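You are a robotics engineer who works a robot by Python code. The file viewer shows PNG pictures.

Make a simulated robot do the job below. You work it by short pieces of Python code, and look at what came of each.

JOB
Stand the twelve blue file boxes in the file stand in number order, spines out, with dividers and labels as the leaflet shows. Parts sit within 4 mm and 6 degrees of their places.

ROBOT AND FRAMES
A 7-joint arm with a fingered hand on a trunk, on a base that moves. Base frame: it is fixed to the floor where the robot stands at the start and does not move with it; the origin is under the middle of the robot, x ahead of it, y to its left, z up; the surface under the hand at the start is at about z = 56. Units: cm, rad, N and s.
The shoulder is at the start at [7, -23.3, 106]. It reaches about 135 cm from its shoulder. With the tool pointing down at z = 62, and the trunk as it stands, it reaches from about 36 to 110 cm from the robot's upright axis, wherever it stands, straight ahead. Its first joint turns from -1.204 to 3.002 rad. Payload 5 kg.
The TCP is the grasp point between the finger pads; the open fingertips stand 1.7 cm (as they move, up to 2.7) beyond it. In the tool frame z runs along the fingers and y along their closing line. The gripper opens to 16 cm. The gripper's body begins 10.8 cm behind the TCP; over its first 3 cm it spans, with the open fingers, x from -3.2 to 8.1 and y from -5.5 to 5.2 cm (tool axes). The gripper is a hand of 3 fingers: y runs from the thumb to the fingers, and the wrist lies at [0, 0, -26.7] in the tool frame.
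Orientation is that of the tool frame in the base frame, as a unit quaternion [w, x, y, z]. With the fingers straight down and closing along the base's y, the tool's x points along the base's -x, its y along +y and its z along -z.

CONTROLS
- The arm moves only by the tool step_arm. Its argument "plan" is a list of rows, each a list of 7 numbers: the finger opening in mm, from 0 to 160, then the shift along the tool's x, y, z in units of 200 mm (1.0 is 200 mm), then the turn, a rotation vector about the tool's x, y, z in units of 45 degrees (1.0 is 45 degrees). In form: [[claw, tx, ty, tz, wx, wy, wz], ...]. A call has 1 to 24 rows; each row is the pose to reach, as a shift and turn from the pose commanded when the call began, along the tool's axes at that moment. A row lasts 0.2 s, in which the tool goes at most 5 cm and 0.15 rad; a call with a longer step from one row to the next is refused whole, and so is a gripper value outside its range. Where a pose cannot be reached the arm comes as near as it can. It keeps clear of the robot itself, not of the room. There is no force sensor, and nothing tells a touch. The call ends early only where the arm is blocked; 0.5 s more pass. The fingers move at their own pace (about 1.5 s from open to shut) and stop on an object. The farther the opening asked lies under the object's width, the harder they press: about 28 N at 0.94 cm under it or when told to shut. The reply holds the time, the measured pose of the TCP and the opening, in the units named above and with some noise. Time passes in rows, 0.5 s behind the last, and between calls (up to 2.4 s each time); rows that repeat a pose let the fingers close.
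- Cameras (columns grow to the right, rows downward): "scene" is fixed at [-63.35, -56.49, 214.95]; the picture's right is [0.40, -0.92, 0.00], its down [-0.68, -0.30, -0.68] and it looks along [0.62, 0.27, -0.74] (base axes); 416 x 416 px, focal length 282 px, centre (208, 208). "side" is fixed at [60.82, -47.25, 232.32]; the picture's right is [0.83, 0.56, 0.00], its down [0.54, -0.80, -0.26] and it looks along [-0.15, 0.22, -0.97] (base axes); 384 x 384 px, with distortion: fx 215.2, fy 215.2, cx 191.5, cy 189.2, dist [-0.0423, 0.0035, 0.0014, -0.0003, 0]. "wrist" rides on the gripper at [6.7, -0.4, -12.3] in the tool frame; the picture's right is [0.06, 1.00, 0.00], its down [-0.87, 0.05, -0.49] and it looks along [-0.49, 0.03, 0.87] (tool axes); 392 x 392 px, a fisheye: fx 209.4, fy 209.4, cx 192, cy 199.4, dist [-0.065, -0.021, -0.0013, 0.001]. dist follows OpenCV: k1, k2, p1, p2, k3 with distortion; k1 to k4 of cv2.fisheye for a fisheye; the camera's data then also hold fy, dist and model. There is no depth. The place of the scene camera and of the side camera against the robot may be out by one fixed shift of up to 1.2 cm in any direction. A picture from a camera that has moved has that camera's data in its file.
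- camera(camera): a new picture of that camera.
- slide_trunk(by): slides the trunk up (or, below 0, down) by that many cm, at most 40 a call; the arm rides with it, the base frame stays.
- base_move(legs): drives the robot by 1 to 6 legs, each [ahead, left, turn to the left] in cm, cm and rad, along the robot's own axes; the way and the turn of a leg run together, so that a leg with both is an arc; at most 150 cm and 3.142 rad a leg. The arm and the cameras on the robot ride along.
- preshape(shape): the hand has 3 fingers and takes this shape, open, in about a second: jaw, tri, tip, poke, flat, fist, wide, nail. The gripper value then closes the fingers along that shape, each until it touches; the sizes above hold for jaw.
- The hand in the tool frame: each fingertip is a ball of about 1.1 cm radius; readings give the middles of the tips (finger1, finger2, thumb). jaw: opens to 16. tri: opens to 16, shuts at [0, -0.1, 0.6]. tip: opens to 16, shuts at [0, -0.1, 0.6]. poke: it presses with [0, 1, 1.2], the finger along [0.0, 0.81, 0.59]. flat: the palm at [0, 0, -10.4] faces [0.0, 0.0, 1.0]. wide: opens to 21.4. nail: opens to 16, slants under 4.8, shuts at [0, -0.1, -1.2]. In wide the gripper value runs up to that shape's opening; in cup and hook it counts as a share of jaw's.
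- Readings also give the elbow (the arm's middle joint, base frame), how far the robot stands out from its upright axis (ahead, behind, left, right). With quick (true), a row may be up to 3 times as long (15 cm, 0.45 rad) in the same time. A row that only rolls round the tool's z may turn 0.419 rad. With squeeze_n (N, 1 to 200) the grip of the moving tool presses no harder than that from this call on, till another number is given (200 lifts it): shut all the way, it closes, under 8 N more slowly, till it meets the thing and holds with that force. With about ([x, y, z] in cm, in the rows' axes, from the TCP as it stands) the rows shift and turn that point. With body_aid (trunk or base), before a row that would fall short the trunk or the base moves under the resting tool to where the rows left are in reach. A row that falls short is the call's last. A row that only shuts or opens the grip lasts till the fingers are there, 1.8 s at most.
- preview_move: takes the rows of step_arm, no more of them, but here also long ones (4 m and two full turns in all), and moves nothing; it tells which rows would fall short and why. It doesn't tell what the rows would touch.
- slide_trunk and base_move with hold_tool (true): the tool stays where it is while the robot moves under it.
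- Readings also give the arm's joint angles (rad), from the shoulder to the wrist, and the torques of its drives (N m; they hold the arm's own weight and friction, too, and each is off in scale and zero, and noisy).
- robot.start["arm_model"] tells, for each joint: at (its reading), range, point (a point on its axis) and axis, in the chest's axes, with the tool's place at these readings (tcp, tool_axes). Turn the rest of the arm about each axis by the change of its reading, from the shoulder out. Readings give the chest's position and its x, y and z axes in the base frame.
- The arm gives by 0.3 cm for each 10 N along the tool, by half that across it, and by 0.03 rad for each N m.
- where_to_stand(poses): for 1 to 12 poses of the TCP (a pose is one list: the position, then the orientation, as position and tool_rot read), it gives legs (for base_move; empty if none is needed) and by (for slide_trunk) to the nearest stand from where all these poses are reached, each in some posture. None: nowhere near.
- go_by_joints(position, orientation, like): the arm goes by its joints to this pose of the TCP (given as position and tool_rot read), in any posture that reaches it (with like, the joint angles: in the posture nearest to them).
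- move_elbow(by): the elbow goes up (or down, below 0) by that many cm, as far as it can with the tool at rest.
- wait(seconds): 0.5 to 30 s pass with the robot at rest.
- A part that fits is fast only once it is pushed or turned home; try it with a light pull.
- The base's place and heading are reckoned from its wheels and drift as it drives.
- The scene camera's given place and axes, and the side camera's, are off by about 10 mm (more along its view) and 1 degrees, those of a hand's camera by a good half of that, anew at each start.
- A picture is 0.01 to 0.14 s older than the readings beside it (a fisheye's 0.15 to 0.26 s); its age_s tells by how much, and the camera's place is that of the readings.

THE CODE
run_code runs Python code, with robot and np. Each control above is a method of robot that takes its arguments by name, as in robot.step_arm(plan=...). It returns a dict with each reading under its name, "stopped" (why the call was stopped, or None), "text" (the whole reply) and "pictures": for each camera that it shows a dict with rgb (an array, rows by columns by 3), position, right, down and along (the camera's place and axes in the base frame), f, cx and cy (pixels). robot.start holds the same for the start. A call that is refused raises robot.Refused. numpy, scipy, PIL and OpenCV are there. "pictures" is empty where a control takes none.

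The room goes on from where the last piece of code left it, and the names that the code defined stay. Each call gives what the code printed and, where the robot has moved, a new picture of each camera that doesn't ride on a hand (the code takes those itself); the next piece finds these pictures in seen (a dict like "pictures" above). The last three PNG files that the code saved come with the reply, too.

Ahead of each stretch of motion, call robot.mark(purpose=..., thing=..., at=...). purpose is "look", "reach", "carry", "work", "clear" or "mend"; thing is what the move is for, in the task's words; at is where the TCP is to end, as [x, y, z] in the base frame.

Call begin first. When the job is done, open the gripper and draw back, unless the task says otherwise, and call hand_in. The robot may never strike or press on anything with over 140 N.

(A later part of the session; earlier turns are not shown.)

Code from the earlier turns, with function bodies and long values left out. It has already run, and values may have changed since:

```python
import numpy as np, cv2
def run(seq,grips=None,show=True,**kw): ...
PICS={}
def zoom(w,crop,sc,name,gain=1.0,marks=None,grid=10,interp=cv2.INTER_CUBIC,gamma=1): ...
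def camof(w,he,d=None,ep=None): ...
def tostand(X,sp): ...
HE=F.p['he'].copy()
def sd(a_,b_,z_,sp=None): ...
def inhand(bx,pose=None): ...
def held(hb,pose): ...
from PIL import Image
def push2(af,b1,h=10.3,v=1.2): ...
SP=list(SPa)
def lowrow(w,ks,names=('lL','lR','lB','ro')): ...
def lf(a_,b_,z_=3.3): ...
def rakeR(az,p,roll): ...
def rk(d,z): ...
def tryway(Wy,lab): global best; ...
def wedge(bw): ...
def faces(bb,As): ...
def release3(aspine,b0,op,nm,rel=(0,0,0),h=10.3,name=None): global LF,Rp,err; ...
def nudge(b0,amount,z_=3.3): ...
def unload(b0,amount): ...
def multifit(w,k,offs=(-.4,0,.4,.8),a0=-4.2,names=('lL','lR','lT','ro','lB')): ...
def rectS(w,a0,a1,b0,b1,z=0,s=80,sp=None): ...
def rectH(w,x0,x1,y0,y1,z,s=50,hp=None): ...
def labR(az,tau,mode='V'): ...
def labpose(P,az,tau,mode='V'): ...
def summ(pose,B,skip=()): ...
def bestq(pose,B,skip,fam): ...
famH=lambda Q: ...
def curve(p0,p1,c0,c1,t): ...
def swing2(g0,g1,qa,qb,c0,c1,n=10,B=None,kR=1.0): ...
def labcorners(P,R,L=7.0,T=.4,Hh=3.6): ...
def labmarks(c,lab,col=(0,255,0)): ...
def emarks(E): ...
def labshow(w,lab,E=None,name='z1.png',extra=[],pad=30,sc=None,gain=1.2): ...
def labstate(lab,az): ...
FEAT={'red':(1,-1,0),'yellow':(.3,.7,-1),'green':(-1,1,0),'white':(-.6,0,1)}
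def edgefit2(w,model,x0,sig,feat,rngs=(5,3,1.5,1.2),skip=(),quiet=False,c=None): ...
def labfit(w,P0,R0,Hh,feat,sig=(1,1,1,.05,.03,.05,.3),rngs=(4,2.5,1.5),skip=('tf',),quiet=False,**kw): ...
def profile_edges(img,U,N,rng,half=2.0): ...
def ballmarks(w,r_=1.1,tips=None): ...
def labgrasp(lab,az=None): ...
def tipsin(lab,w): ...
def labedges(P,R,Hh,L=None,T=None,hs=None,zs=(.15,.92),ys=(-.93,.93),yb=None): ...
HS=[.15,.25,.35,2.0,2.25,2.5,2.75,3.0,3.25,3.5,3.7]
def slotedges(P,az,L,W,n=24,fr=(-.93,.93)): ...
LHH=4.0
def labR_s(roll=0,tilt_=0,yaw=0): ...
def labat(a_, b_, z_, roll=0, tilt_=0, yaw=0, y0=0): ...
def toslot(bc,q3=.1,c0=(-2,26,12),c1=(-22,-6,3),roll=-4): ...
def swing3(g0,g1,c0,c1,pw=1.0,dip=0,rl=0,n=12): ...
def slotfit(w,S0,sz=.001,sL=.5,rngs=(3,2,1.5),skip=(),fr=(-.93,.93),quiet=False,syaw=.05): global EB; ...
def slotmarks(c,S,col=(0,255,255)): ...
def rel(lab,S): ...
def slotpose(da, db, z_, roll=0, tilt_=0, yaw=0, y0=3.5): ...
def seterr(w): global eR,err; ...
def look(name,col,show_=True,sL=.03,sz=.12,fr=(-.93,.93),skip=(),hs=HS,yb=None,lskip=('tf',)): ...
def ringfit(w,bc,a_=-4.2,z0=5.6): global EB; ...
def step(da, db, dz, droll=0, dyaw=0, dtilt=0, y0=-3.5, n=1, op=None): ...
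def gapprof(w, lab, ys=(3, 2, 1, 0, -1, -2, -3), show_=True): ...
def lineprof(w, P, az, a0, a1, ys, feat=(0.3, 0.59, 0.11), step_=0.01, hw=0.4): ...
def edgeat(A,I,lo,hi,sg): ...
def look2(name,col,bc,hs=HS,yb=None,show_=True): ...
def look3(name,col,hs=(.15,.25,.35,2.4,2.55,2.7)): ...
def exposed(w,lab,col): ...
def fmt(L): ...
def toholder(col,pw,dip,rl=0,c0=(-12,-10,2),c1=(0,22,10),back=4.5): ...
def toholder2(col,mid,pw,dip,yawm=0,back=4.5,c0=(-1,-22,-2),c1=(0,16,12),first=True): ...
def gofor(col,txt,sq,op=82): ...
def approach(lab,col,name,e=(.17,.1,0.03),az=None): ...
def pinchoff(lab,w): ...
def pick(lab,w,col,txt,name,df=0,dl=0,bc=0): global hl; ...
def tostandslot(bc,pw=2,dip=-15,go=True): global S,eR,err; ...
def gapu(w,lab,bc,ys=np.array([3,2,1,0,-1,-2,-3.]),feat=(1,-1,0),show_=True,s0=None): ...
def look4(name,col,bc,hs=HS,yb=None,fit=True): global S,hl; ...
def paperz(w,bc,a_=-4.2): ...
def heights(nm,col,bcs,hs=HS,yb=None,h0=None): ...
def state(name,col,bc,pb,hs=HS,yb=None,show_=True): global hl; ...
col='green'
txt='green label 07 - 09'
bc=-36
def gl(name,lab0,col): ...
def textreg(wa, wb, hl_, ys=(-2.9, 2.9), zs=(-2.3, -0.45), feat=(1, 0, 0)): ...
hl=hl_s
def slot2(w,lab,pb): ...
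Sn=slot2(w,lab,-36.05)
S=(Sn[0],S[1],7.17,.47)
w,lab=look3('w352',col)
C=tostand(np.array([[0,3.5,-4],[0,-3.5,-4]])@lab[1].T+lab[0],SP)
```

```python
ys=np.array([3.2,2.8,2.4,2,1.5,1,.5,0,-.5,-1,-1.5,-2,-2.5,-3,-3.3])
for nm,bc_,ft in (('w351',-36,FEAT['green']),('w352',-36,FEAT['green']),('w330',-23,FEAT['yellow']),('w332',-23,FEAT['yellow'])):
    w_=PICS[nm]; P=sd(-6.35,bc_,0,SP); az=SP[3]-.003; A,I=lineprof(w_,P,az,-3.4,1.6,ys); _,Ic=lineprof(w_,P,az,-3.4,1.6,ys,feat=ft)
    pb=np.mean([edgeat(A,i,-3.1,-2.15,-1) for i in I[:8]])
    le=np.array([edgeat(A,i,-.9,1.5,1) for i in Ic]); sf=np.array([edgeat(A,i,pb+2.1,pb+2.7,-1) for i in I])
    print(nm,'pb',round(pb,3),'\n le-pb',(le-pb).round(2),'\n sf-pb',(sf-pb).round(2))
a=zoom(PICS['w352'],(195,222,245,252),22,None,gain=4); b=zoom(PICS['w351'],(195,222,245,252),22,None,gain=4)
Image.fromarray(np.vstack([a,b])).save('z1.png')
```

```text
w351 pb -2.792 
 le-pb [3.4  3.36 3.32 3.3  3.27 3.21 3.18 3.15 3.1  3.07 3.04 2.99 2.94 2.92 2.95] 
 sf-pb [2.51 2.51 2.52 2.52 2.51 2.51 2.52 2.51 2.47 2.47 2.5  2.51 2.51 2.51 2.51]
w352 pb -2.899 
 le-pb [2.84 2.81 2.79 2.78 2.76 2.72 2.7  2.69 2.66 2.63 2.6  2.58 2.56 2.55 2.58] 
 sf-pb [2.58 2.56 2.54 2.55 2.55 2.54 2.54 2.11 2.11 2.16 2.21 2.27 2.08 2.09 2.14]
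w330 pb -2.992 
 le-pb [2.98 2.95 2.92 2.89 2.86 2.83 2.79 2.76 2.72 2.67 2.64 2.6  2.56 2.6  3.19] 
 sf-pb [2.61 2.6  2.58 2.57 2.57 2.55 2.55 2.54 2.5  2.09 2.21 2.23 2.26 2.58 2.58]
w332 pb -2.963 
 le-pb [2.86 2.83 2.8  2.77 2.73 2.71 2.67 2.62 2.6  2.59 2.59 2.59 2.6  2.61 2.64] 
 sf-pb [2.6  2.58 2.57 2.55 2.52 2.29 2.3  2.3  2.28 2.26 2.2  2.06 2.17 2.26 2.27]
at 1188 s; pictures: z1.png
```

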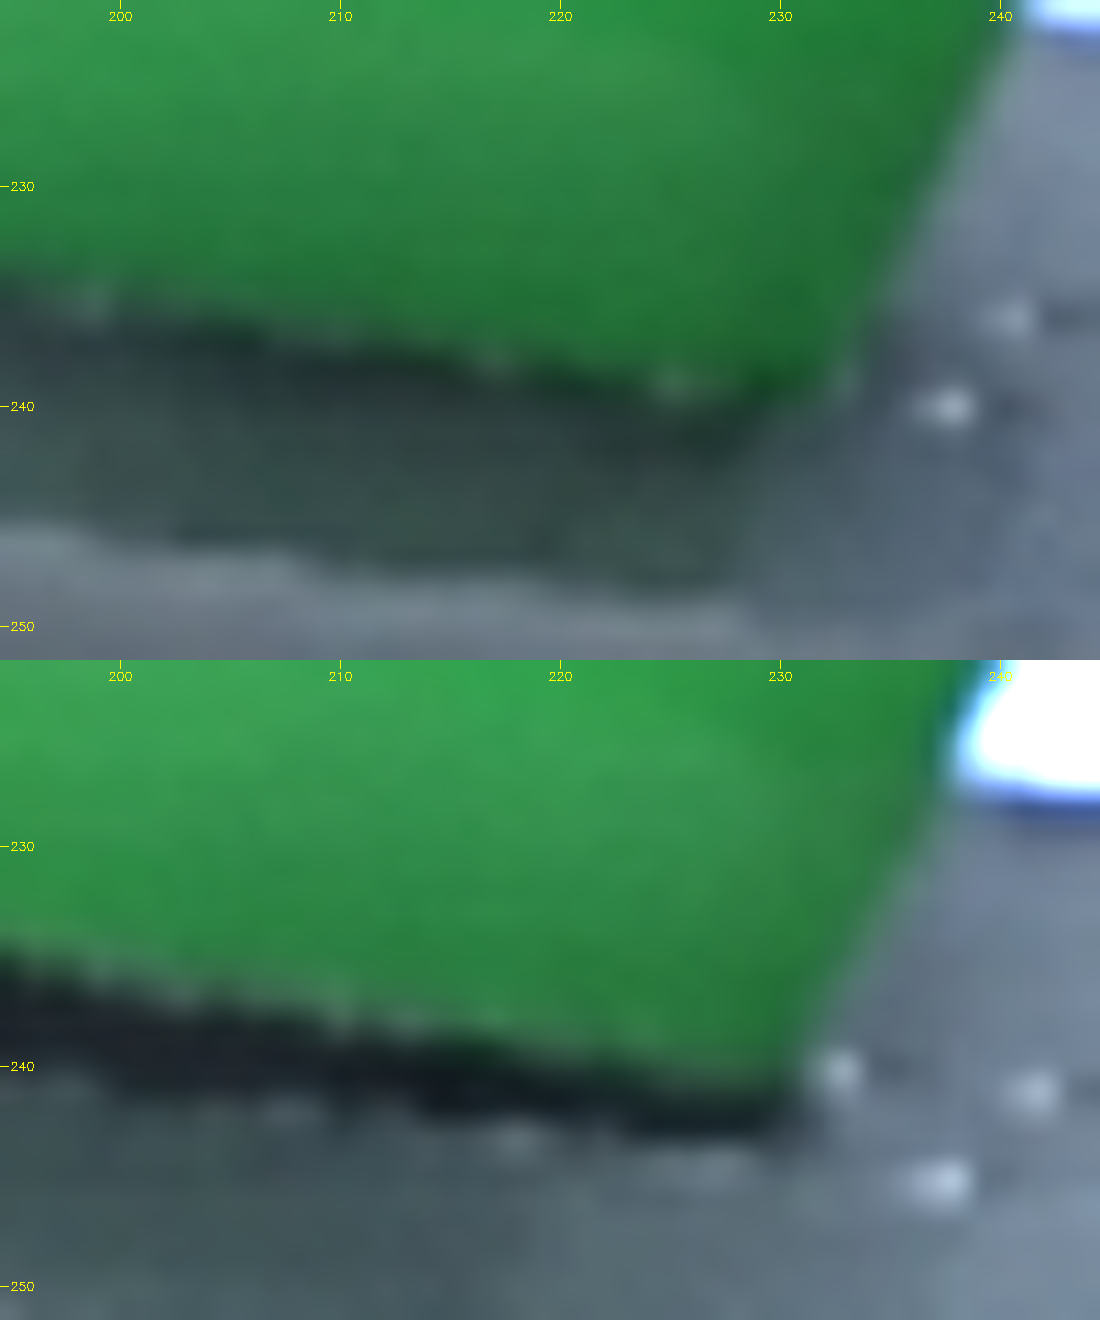

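```python
hl=inhand(lab,w['tp'])
robot.mark(purpose='mend',thing=txt,at=[float(x) for x in step(.1,0,.25)[0][0]])
r=run(step(.02,0,.22)+step(.1,0.0,.27,droll=.6))
w,lab=state('w353',col,bc,-36.05); rel(lab,S)
```

```text
t 1188.9 stop None pos [81.9, 26.63, 96.55] open 6.2 q [0.953, 0.36, 0.194, 1.363, 0.478, -0.867, 1.162] elbow [18.43, 11.33, 67.11] base [-48.69, 4.1, 0.815] chest [-48.2, 3.93, 94.09]
  err [ 0.1  -0.26  0.15] [-0.06  0.23  0.01]
x [-0.014, -0.103, 0.046, -0.008, 0.008, 0.006, -0.0] sd [0.031, 0.013, 0.018, 0.004, 0.005, 0.006, 0.001]
   {'tr': (24, 0.03, 10), 'bo': (24, 0.01, 5), 'le': (11, -0.12, 6), 'ri': (11, -0.06, 4)}
base -2.801 slot front -0.172 (2.629) [-0.16 -0.17 -0.17 -0.19 -0.21 -0.24 -0.25] u [0.47 0.4  0.36 0.31 0.25 0.2  0.15] ends L,R [0.49 0.12]
corner heights L,R [0.57 0.13] k 0.96 delta* R -0.003  (at y=2: -0.047) yaw 0.36 roll 3.59 tilt 2.11 tips [[0.18, -3.41, 1.96], [0.04, -4.17, -1.06], [-0.04, 4.54, -1.0]]
bottom left (a,b-3.5,z) [-0.065, -0.181, 0.838]  right (a,b+3.5,z) [-0.02, -0.167, 0.399]  top [0.1, -0.42, 4.61] yaw 0.36 roll 3.59 tilt 2.11
at 1189 s; pictures: scene, side, z1.png, z2.png
```

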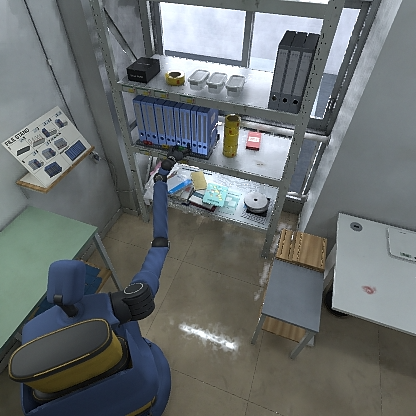

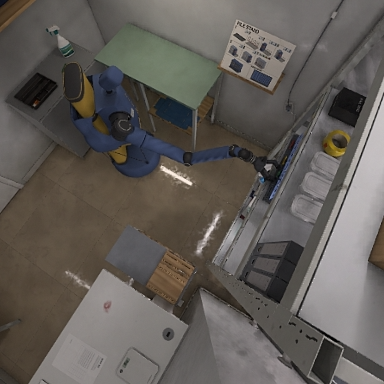

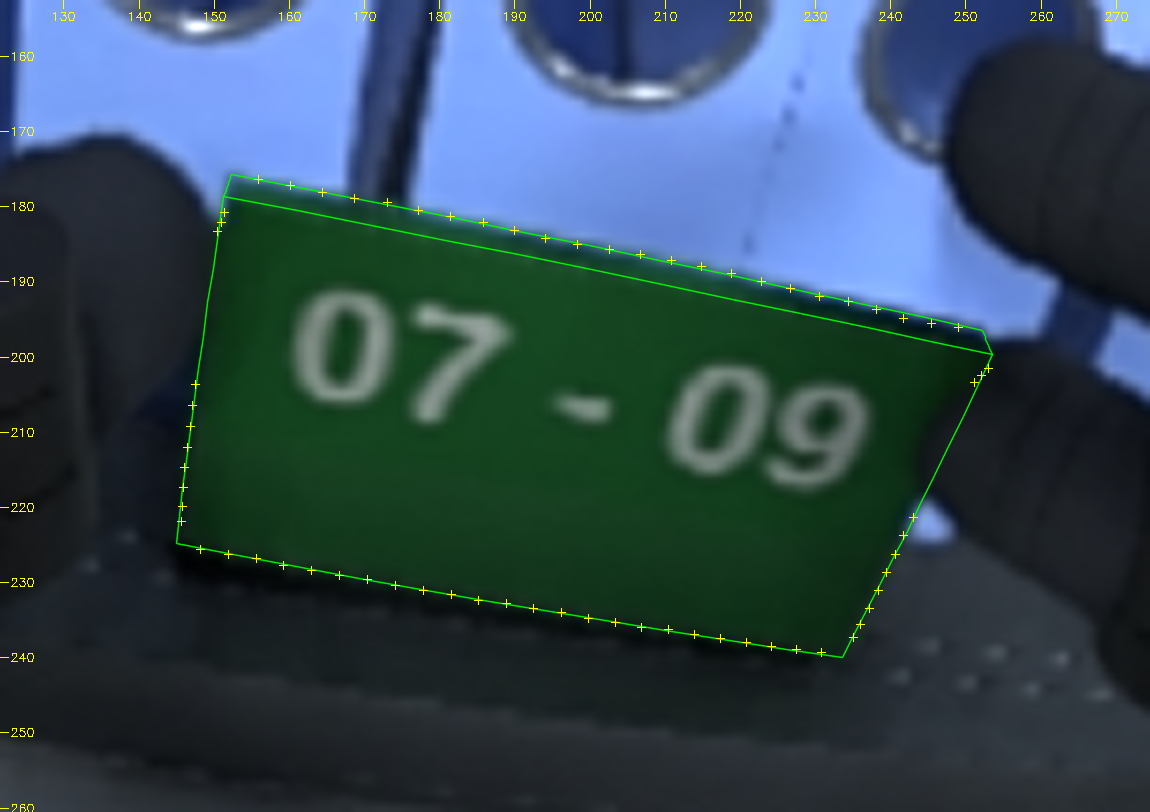

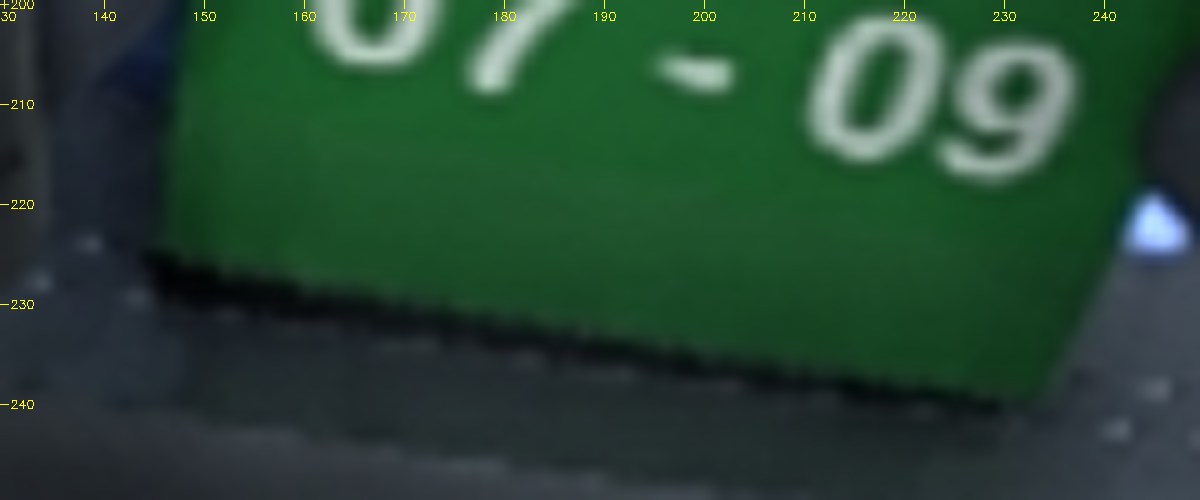

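```python
hl=inhand(lab,w['tp'])
r=run(step(.17,.3,0.0,droll=.5))
w,lab=state('w354',col,bc,-36.05); rel(lab,S)
```

```text
t 1189.4 stop None pos [82.08, 27.07, 96.35] open 6.2 q [0.956, 0.353, 0.197, 1.356, 0.475, -0.857, 1.171] elbow [18.49, 11.83, 67.03] base [-48.69, 4.1, 0.815] chest [-48.2, 3.94, 94.09]
  err [ 0.14 -0.1  -0.08] [ 0.04 -0.02  0.23]
x [-0.004, 0.001, 0.005, -0.001, 0.006, -0.002, -0.0] sd [0.03, 0.014, 0.017, 0.004, 0.005, 0.006, 0.001]
   {'tr': (24, 0.02, 10), 'bo': (24, 0.02, 5), 'le': (11, -0.08, 6), 'ri': (11, -0.13, 4)}
base -2.826 slot front -0.261 (2.564) [-0.26 -0.26 -0.26 -0.26 -0.28 -0.32 -0.32] u [0.58 0.52 0.47 0.39 0.34 0.27 0.23] ends L,R [0.61 0.19]
corner heights L,R [0.65 0.15] k 0.96 delta* R 0.049  (at y=2: -0.002) yaw 0.46 roll 4.14 tilt 2.29 tips [[0.18, -3.41, 1.95], [0.06, -4.17, -1.06], [-0.04, 4.54, -1.0]]
bottom left (a,b-3.5,z) [0.116, 0.2, 0.704]  right (a,b+3.5,z) [0.172, 0.218, 0.198]  top [0.3, -0.08, 4.44] yaw 0.46 roll 4.14 tilt 2.29
at 1189 s; pictures: scene, side, z1.png, z2.png
```

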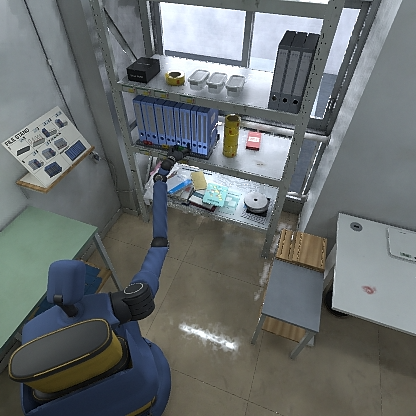

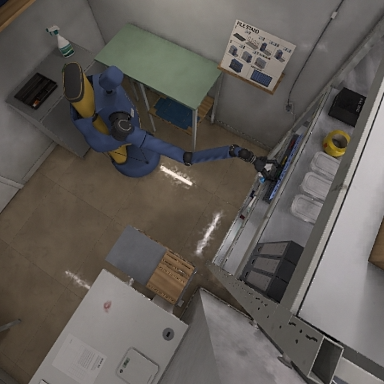

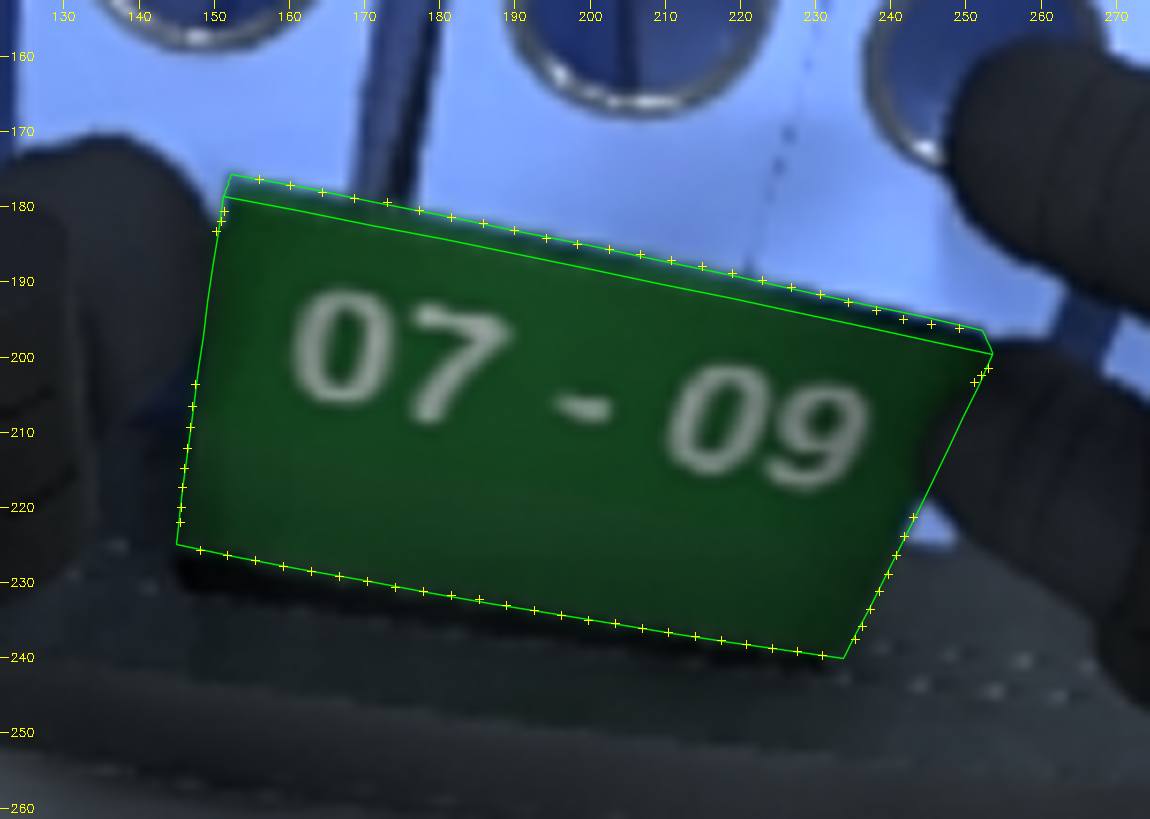

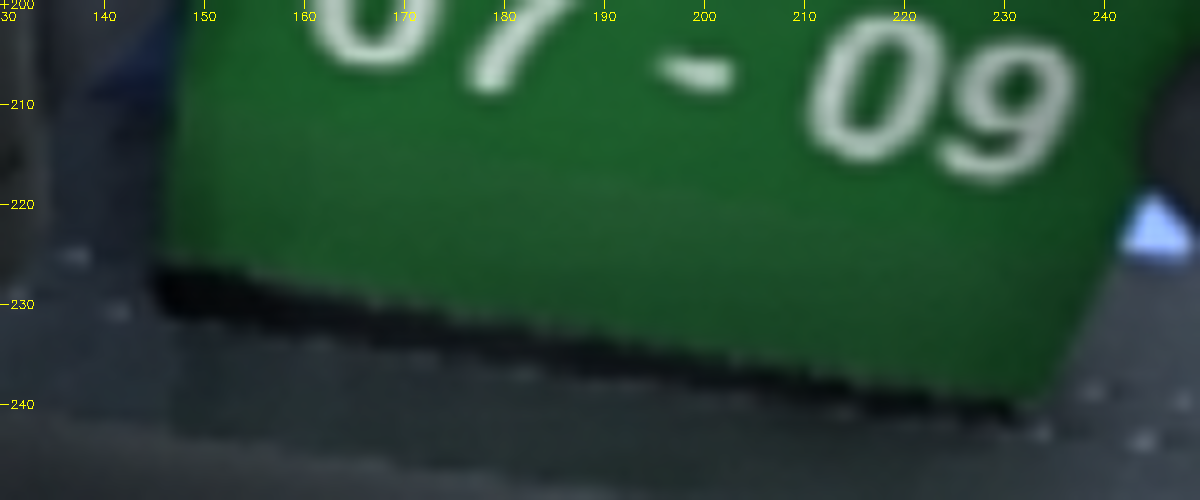

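```python
def dbmeas(w,lab,pb,quiet=True):
    z0=paperz(w,pb)-9.53-.05; u,s0,e_=gapu(w,lab,round(pb),feat=FEAT[col] if not isinstance(FEAT[col],dict) else FEAT[col]['bo']); s_=tostand(S[0],SP)[0]
    Sn,E2=slotfit(w,(sd(-6.35+s0+.235-z0*.95,s_[1],z0,SP),S[1],7.17,.47),sz=.001,sL=.001,fr=(.2,.93),skip=('bk','ri'),syaw=.001,rngs=(4,3,2,1.5),quiet=quiet); C=rel(lab,Sn); return Sn,C
for nm in ('w351','w353','w354'):
    w_=PICS[nm]; l0=held(hl,w_['tp']); l_,_=labfit(w_,l0[0],l0[1],LHH,col,sig=(.1,.1,.2,.05,.04,.02,.001),hs=HS,rngs=(5,3,2,1.5),quiet=True); dbmeas(w_,l_,-36.05)
r=run(step(.11,.24,0.0))
w,lab=state('w355',col,bc,-36.05); Sn,C=dbmeas(w,lab,-36.05)
```

```text
base -2.795 slot front -0.281 (2.515) [-0.28 -0.27 -0.29 -0.28 -0.32 -0.28 -0.28] u [0.83 0.75 0.67 0.61 0.52 0.45 0.38] ends L,R [0.87 0.34]
bottom left (a,b-3.5,z) [-0.031, 0.269, 0.886]  right (a,b+3.5,z) [0.001, 0.294, 0.295]  top [0.04, -0.06, 4.58] yaw 0.26 roll 4.84 tilt 0.85
base -2.801 slot front -0.172 (2.629) [-0.16 -0.17 -0.17 -0.19 -0.21 -0.24 -0.25] u [0.47 0.4  0.36 0.31 0.25 0.2  0.15] ends L,R [0.49 0.12]
bottom left (a,b-3.5,z) [-0.167, 0.004, 0.622]  right (a,b+3.5,z) [-0.116, 0.018, 0.179]  top [0.0, -0.24, 4.39] yaw 0.42 roll 3.63 tilt 2.09
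base -2.826 slot front -0.261 (2.564) [-0.26 -0.26 -0.26 -0.26 -0.28 -0.32 -0.32] u [0.58 0.52 0.47 0.39 0.34 0.27 0.23] ends L,R [0.61 0.19]
bottom left (a,b-3.5,z) [-0.106, 0.028, 0.703]  right (a,b+3.5,z) [-0.05, 0.047, 0.196]  top [0.08, -0.25, 4.44] yaw 0.46 roll 4.14 tilt 2.29
t 1189.9 stop None pos [82.11, 27.27, 96.52] open 6.2 q [0.96, 0.353, 0.194, 1.353, 0.478, -0.853, 1.169] elbow [18.66, 11.82, 67.2] base [-48.69, 4.1, 0.815] chest [-48.2, 3.94, 94.09]
  err [ 0.08 -0.14  0.09] [ 0.11 -0.02  0.14]
x [-0.007, -0.005, 0.006, 0.002, 0.002, 0.002, -0.0] sd [0.032, 0.013, 0.018, 0.004, 0.005, 0.006, 0.001]
   {'tr': (24, 0.01, 10), 'bo': (24, 0.01, 5), 'le': (11, -0.08, 6), 'ri': (11, -0.07, 4)}
base -2.775 slot front -0.219 (2.557) [-0.22 -0.22 -0.21 -0.22 -0.24 -0.22 -0.22] u [0.72 0.67 0.6  0.54 0.48 0.42 0.4 ] ends L,R [0.75 0.35]
corner heights L,R [0.65 0.12] k 0.96 delta* R 0.232  (at y=2: 0.144) yaw 0.63 roll 4.37 tilt 2.05 tips [[0.18, -3.4, 1.96], [0.04, -4.16, -1.05], [-0.02, 4.54, -1.02]]
base -2.775 slot front -0.219 (2.557) [-0.22 -0.22 -0.21 -0.22 -0.24 -0.22 -0.22] u [0.72 0.67 0.6  0.54 0.48 0.42 0.4 ] ends L,R [0.75 0.35]
bottom left (a,b-3.5,z) [0.052, 0.321, 0.703]  right (a,b+3.5,z) [0.129, 0.341, 0.169]  top [0.23, 0.03, 4.42] yaw 0.63 roll 4.37 tilt 2.05
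at 1190 s; pictures: scene, side, z1.png, z2.png
```

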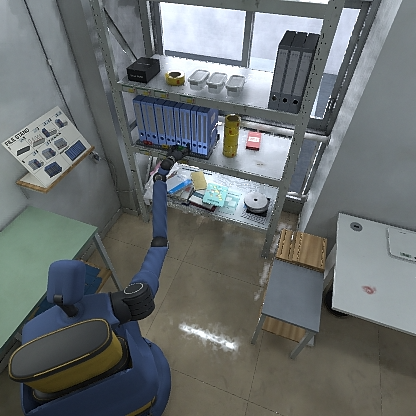

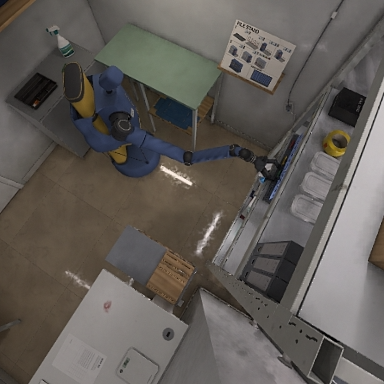

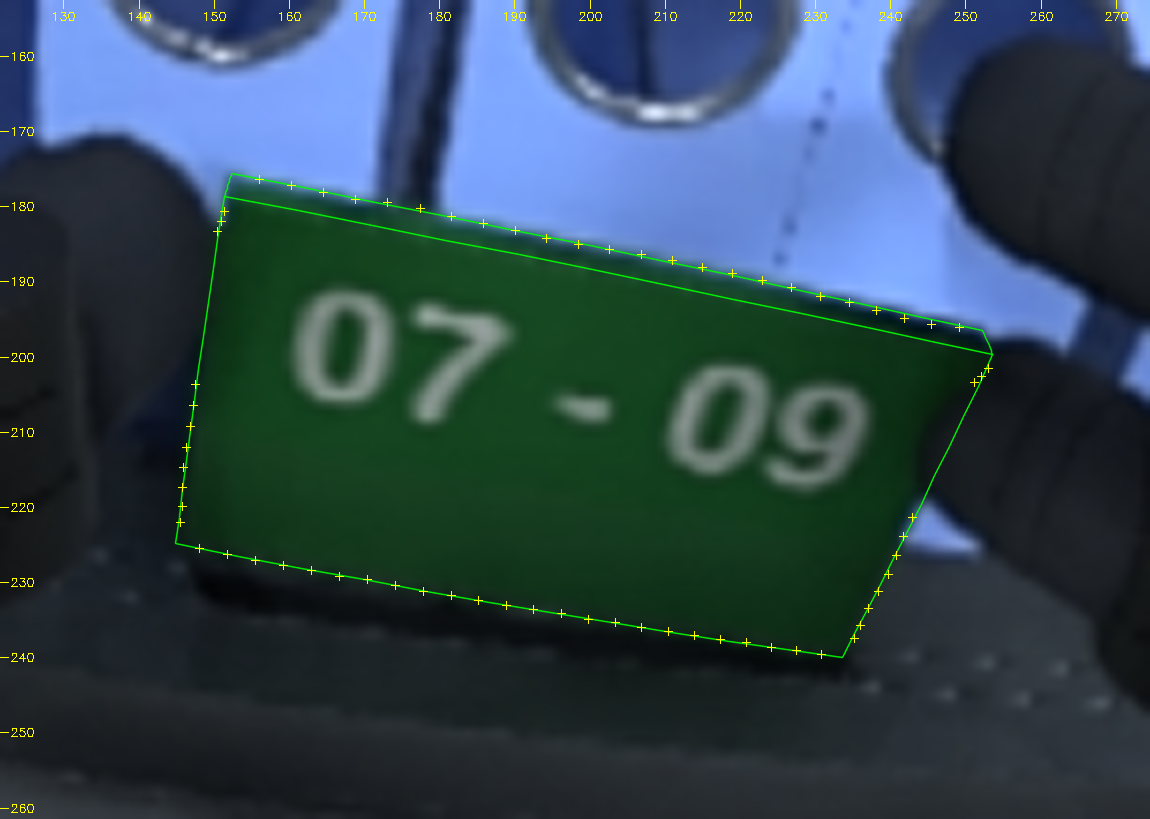

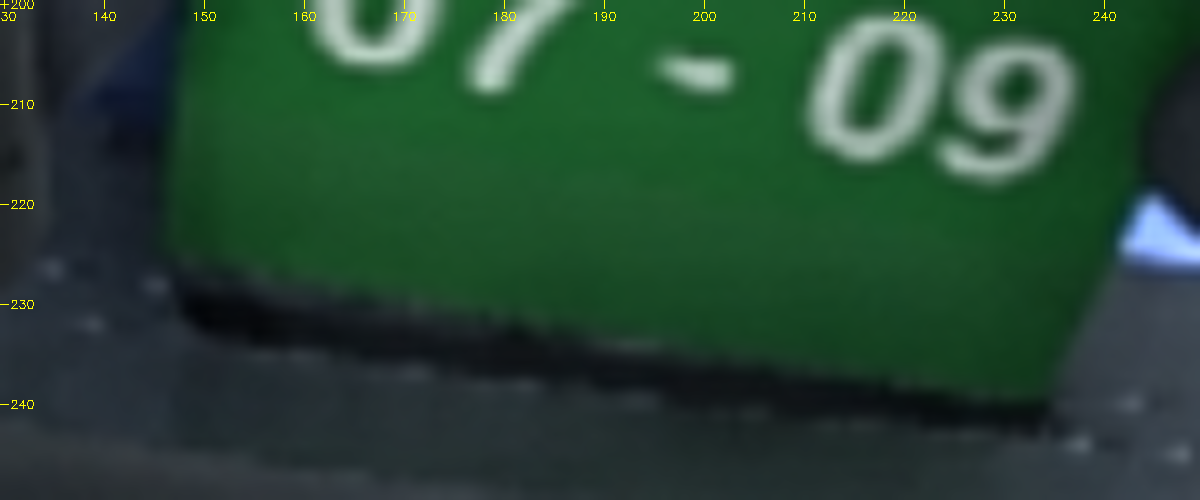

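```python
robot.mark(purpose='work',thing=txt,at=[float(x) for x in step(0,-.3,-1.3)[0][0]])
hl=inhand(lab,w['tp'])
r=run(step(-.01,-.02,-.16)+step(-.02,-.04,-.32)+step(-.02,-.06,-.47))
w,lab=look3('w356',col); textreg(PICS['w355'],w,hl); zoom(w,(130,200,250,250),10,'z2.png',gain=2.2)
C=tostand(np.array([[0,3.5,-4],[0,-3.5,-4]])@lab[1].T+lab[0],SP); print('corner heights',(9.53-(paperz(w,-36.05)-C[:,2])).round(2))
def edgeline(w_,bc_,ft):
    ys=np.array([3.2,2.8,2.4,2,1.5,1,.5,0,-.5,-1,-1.5,-2,-2.5,-3,-3.3]); P=sd(-6.35,bc_,0,SP); az=SP[3]-.003; A,I=lineprof(w_,P,az,-3.4,1.6,ys); _,Ic=lineprof(w_,P,az,-3.4,1.6,ys,feat=ft)
    pb=np.mean([edgeat(A,i,-3.1,-2.15,-1) for i in I[:8]])
    le=np.array([edgeat(A,i,-.9,1.5,1) for i in Ic]); sf=np.array([edgeat(A,i,pb+2.1,pb+2.7,-1) for i in I])
    print('pb',round(pb,3),'\n le-pb',(le-pb).round(2),'\n sf-pb',(sf-pb).round(2))
edgeline(w,bc,FEAT[col])
```

```text
t 1190.7 stop None pos [82.21, 27.2, 96.1] open 6.2 q [0.955, 0.351, 0.199, 1.353, 0.473, -0.848, 1.171] elbow [18.4, 11.71, 66.84] base [-48.69, 4.1, 0.815] chest [-48.2, 3.93, 94.09]
  err [ 0.19 -0.15  0.14] [-0.05  0.14  0.3 ]
x [0.004, 0.0, -0.006, 0.001, 0.006, -0.001, 0.0] sd [0.027, 0.011, 0.016, 0.004, 0.009, 0.005, 0.001]
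   {'tr': (24, 0.02, 10), 'le': (6, -0.01, 6), 'ri': (6, -0.09, 4)}
bottom left (a,b-3.5,z) [0.229, 0.366, 0.454]  right (a,b+3.5,z) [0.297, 0.386, -0.071]  top [0.44, 0.08, 4.18] yaw 0.55 roll 4.30 tilt 2.50
tips [[0.16, -3.4, 1.97], [0.05, -4.17, -1.04], [-0.03, 4.54, -1.02]]
shift [-0.  0.  0.] turn deg [0.02 0.03 0.04] rms 0.48
corner heights [ 0.39 -0.13]
pb -2.821 
 le-pb [3.05 3.03 3.01 2.98 2.94 2.92 2.9  2.87 2.84 2.82 2.79 2.75 2.73 2.76 2.81] 
 sf-pb [2.5  2.5  2.48 2.49 2.49 2.49 2.51 2.51 2.51 2.5  2.49 2.47 2.46 2.49 2.51]
at 1191 s; pictures: scene, side, z1.png, z2.png
```

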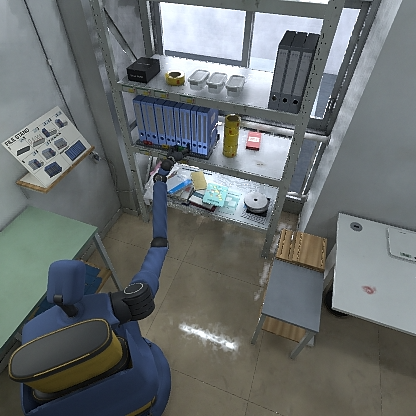

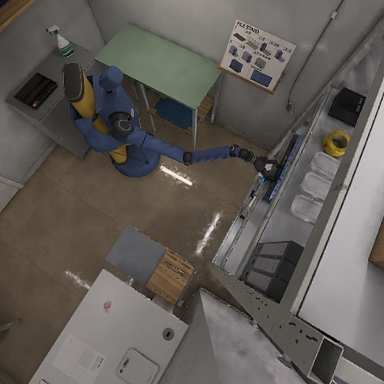

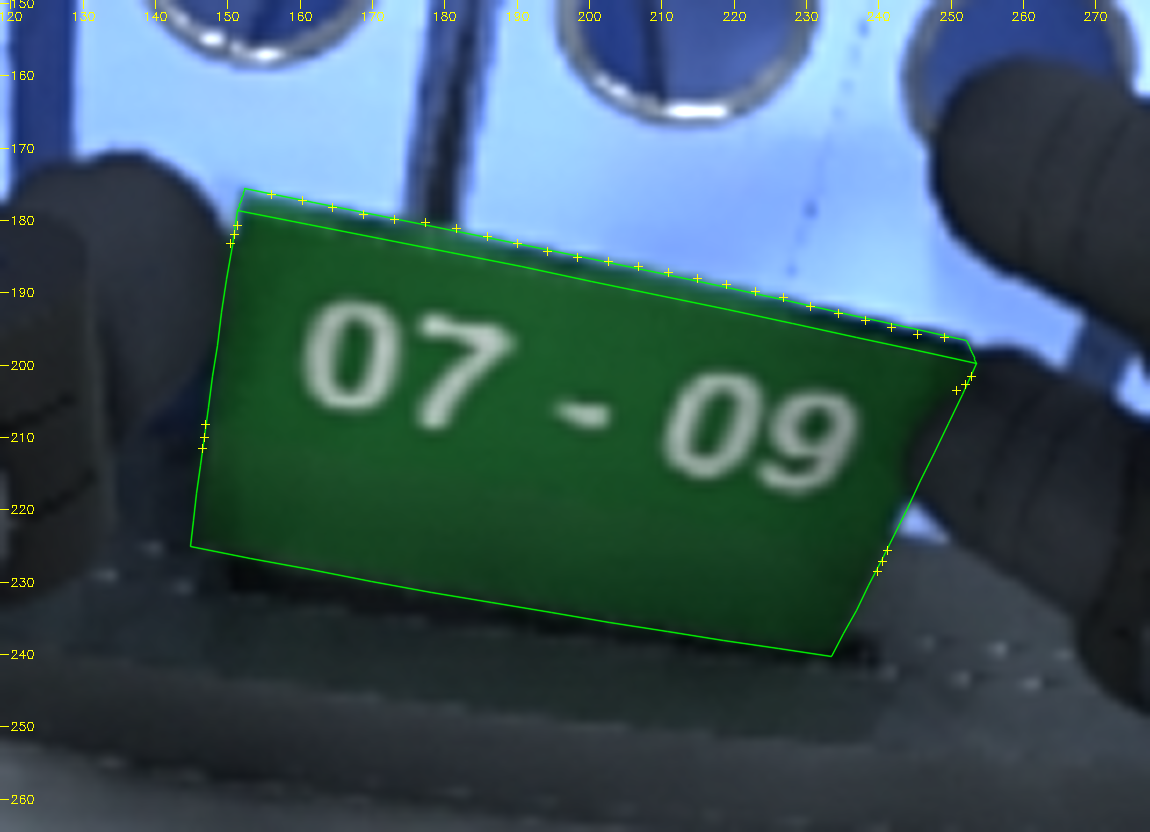

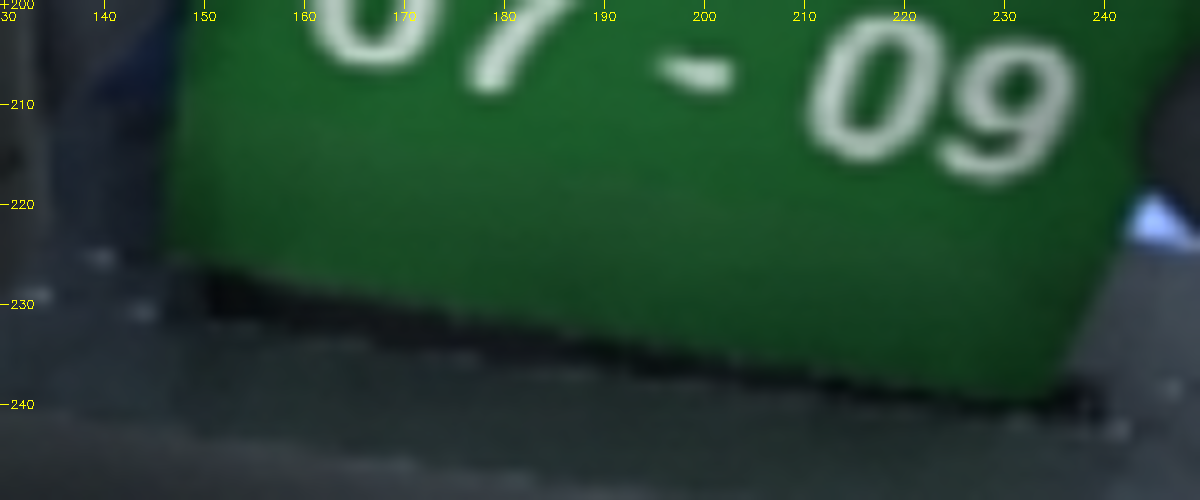

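```python
r=run(step(-.05,-.1,-.02)+step(-.1,-.2,-.04)+step(-.15,-.3,-.07))
w,lab=look3('w357',col); textreg(PICS['w355'],w,hl); zoom(w,(130,200,250,250),10,'z2.png',gain=2.2)
C=tostand(np.array([[0,3.5,-4],[0,-3.5,-4]])@lab[1].T+lab[0],SP); print('corner heights',(9.53-(paperz(w,-36.05)-C[:,2])).round(2))
edgeline(w,bc,FEAT[col])
```

```text
t 1191.6 stop None pos [81.95, 26.88, 95.96] open 6.2 q [0.949, 0.351, 0.202, 1.361, 0.473, -0.852, 1.171] elbow [18.33, 11.69, 66.88] base [-48.69, 4.1, 0.815] chest [-48.2, 3.93, 94.09]
  err [ 0.05 -0.16  0.07] [ 0.11 -0.02  0.14]
x [0.002, -0.0, -0.0, -0.001, 0.008, -0.001, 0.0] sd [0.028, 0.011, 0.017, 0.004, 0.009, 0.005, 0.001]
   {'tr': (24, -0.05, 10), 'le': (6, -0.05, 6), 'ri': (6, -0.12, 4)}
bottom left (a,b-3.5,z) [-0.013, 0.118, 0.304]  right (a,b+3.5,z) [0.054, 0.138, -0.224]  top [0.2, -0.17, 4.03] yaw 0.55 roll 4.32 tilt 2.51
tips [[0.16, -3.4, 1.96], [0.05, -4.16, -1.06], [-0.02, 4.54, -1.01]]
shift [-0.  0.  0.] turn deg [0.03 0.2  0.08] rms 0.52
corner heights [ 0.25 -0.27]
pb -2.999 
 le-pb [2.86 2.83 2.81 2.79 2.76 2.73 2.7  2.67 2.65 2.63 2.59 2.55 2.53 2.54 2.55] 
 sf-pb [2.53 2.5  2.51 2.51 2.51 2.52 2.5  2.49 2.5  2.55 2.23 2.26 2.5  2.11 2.57]
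at 1192 s; pictures: scene, side, z1.png, z2.png
```

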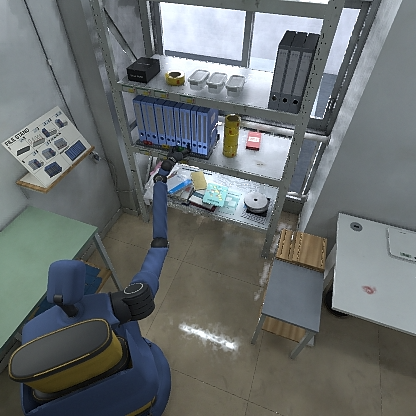

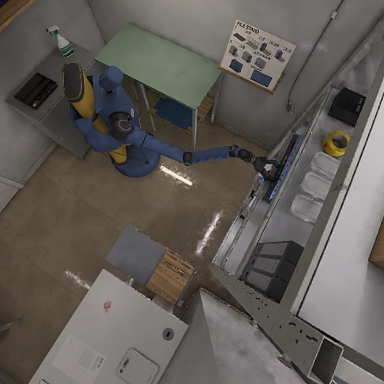

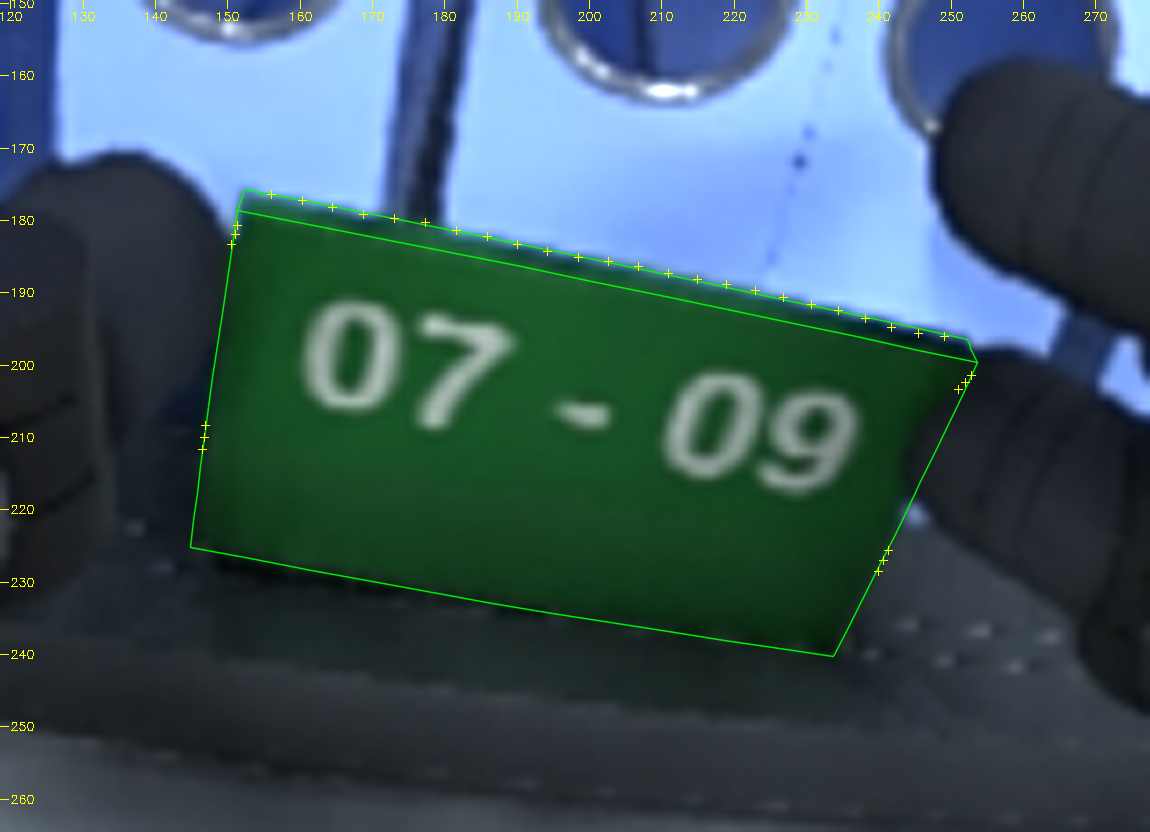

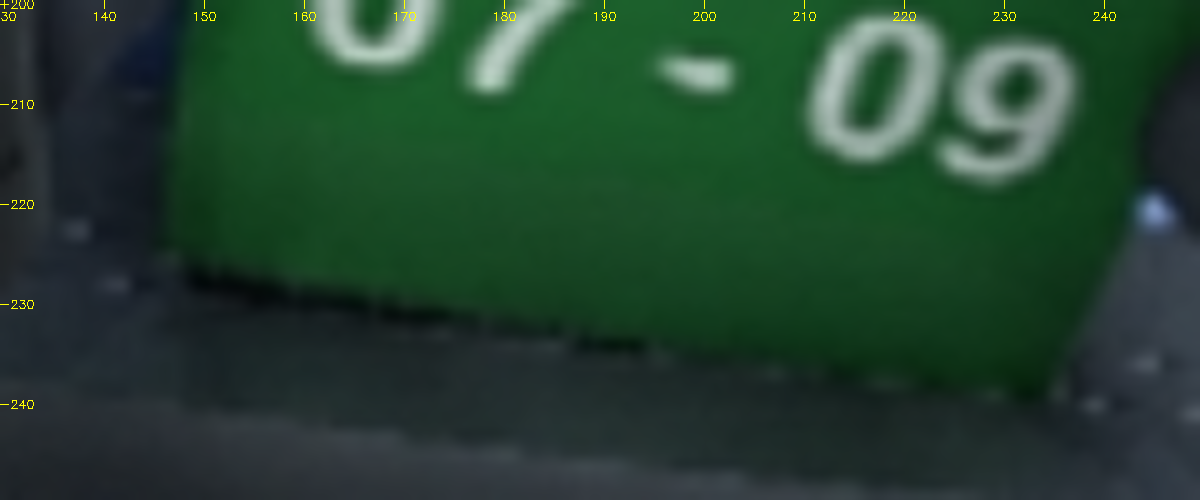

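```python
r=run(step(0,-.11,-.06)+step(0,-.22,-.13))
w,lab=look3('w358',col); textreg(PICS['w355'],w,hl); zoom(w,(130,200,250,250),10,'z2.png',gain=2.6)
C=tostand(np.array([[0,3.5,-4],[0,-3.5,-4]])@lab[1].T+lab[0],SP); print('corner heights',(9.53-(paperz(w,-36.05)-C[:,2])).round(2))
edgeline(w,bc,FEAT[col])
```

```text
t 1192.2 stop None pos [82.0, 26.79, 95.85] open 6.2 q [0.946, 0.351, 0.208, 1.365, 0.468, -0.853, 1.171] elbow [18.16, 11.48, 66.47] base [-48.69, 4.1, 0.815] chest [-48.2, 3.93, 94.09]
  err [ 0.08 -0.03  0.09] [ 0.11 -0.02  0.14]
x [0.013, -0.005, -0.006, 0.001, 0.006, 0.0, 0.0] sd [0.027, 0.011, 0.016, 0.004, 0.009, 0.005, 0.001]
   {'tr': (24, -0.01, 10), 'le': (6, -0.08, 6), 'ri': (6, -0.09, 4)}
bottom left (a,b-3.5,z) [0.064, -0.105, 0.191]  right (a,b+3.5,z) [0.138, -0.084, -0.346]  top [0.27, -0.4, 3.91] yaw 0.61 roll 4.39 tilt 2.41
tips [[0.15, -3.39, 1.97], [0.04, -4.16, -1.04], [-0.03, 4.54, -1.02]]
shift [-0.  0. -0.] turn deg [-0.   -0.    0.02] rms 0.55
corner heights [ 0.16 -0.37]
pb -2.952 
 le-pb [2.79 2.76 2.74 2.72 2.7  2.66 2.63 2.61 2.57 2.54 2.54 2.52 2.51 2.51 2.53] 
 sf-pb [2.52 2.49 2.47 2.48 2.47 2.49 2.57 2.57 2.56 2.55 2.54 2.2  2.23 2.23 2.51]
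at 1192 s; pictures: scene, side, z1.png, z2.png
```

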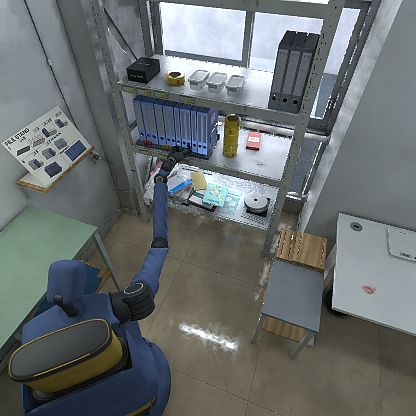

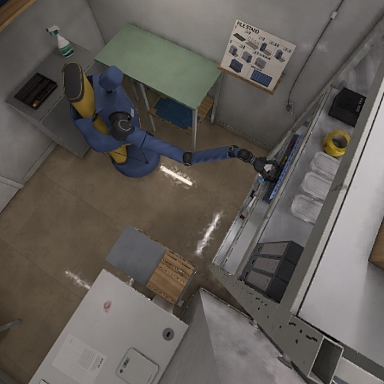

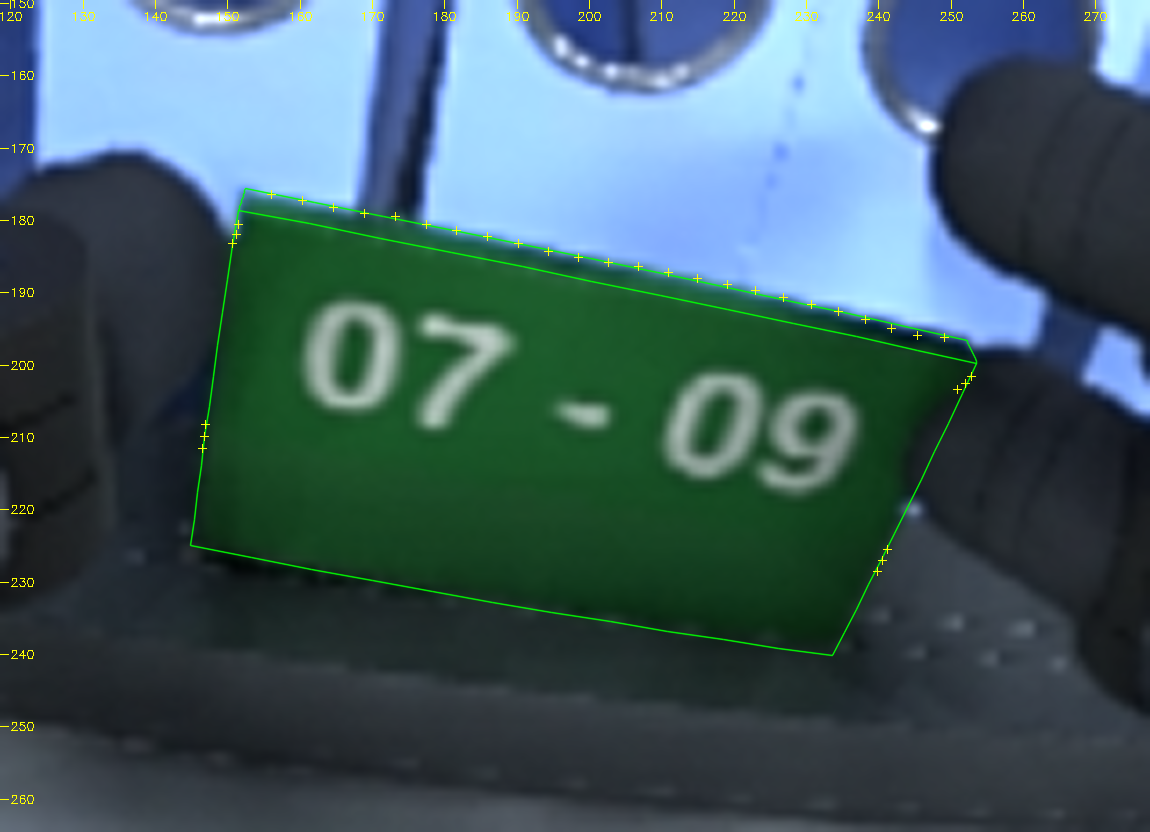

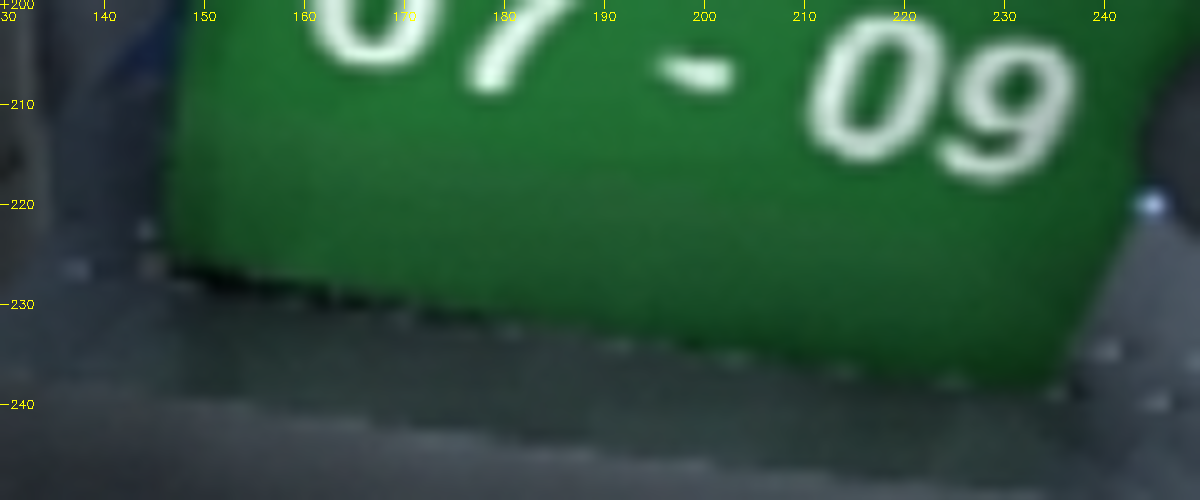

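```python
r=run(step(0,-.1,-.02,droll=-.6)+step(0,-.11,-.04,droll=-2.4,dyaw=-.2)+step(0,-.11,-.1,droll=-4.3,dtilt=-.7,dyaw=-.4)+step(0,-.1,-.3,droll=-4.3,dtilt=-1.4,dyaw=-.4)+step(0,-.09,-.52,droll=-4.3,dtilt=-1.6,dyaw=-.4))
w,lab=look3('w359',col); exposed(w,lab,col); textreg(PICS['w355'],w,hl); zoom(w,(130,200,250,250),10,'z2.png',gain=2.6)
```

```text
t 1193.7 stop None pos [81.96, 26.85, 94.94] open 6.2 q [0.918, 0.375, 0.162, 1.365, 0.482, -0.82, 1.148] elbow [17.88, 9.8, 65.62] base [-48.69, 4.1, 0.815] chest [-48.2, 3.92, 94.06]
  err [ 0.15 -0.17 -0.01] [-0.08 -0.1   0.26]
x [0.029, 0.02, -0.046, 0.015, -0.002, 0.0, 0.0] sd [0.03, 0.01, 0.017, 0.003, 0.009, 0.005, 0.001]
   {'tr': (24, -0.03, 10), 'le': (6, 0.03, 5), 'ri': (5, 0.03, 4)}
bottom left (a,b-3.5,z) [0.154, -0.1, -0.93]  right (a,b+3.5,z) [0.189, -0.099, -1.009]  top [0.19, -0.15, 3.03] yaw 0.28 roll 0.65 tilt 0.25
tips [[0.15, -3.39, 2.06], [0.01, -4.2, -0.94], [0.03, 4.63, -1.08]]
exposed 3.1
shift [ 0.01  0.04 -0.03] turn deg [ 0.57 -1.76 -0.19] rms 2.26
at 1194 s; pictures: scene, side, z1.png, z2.png
```

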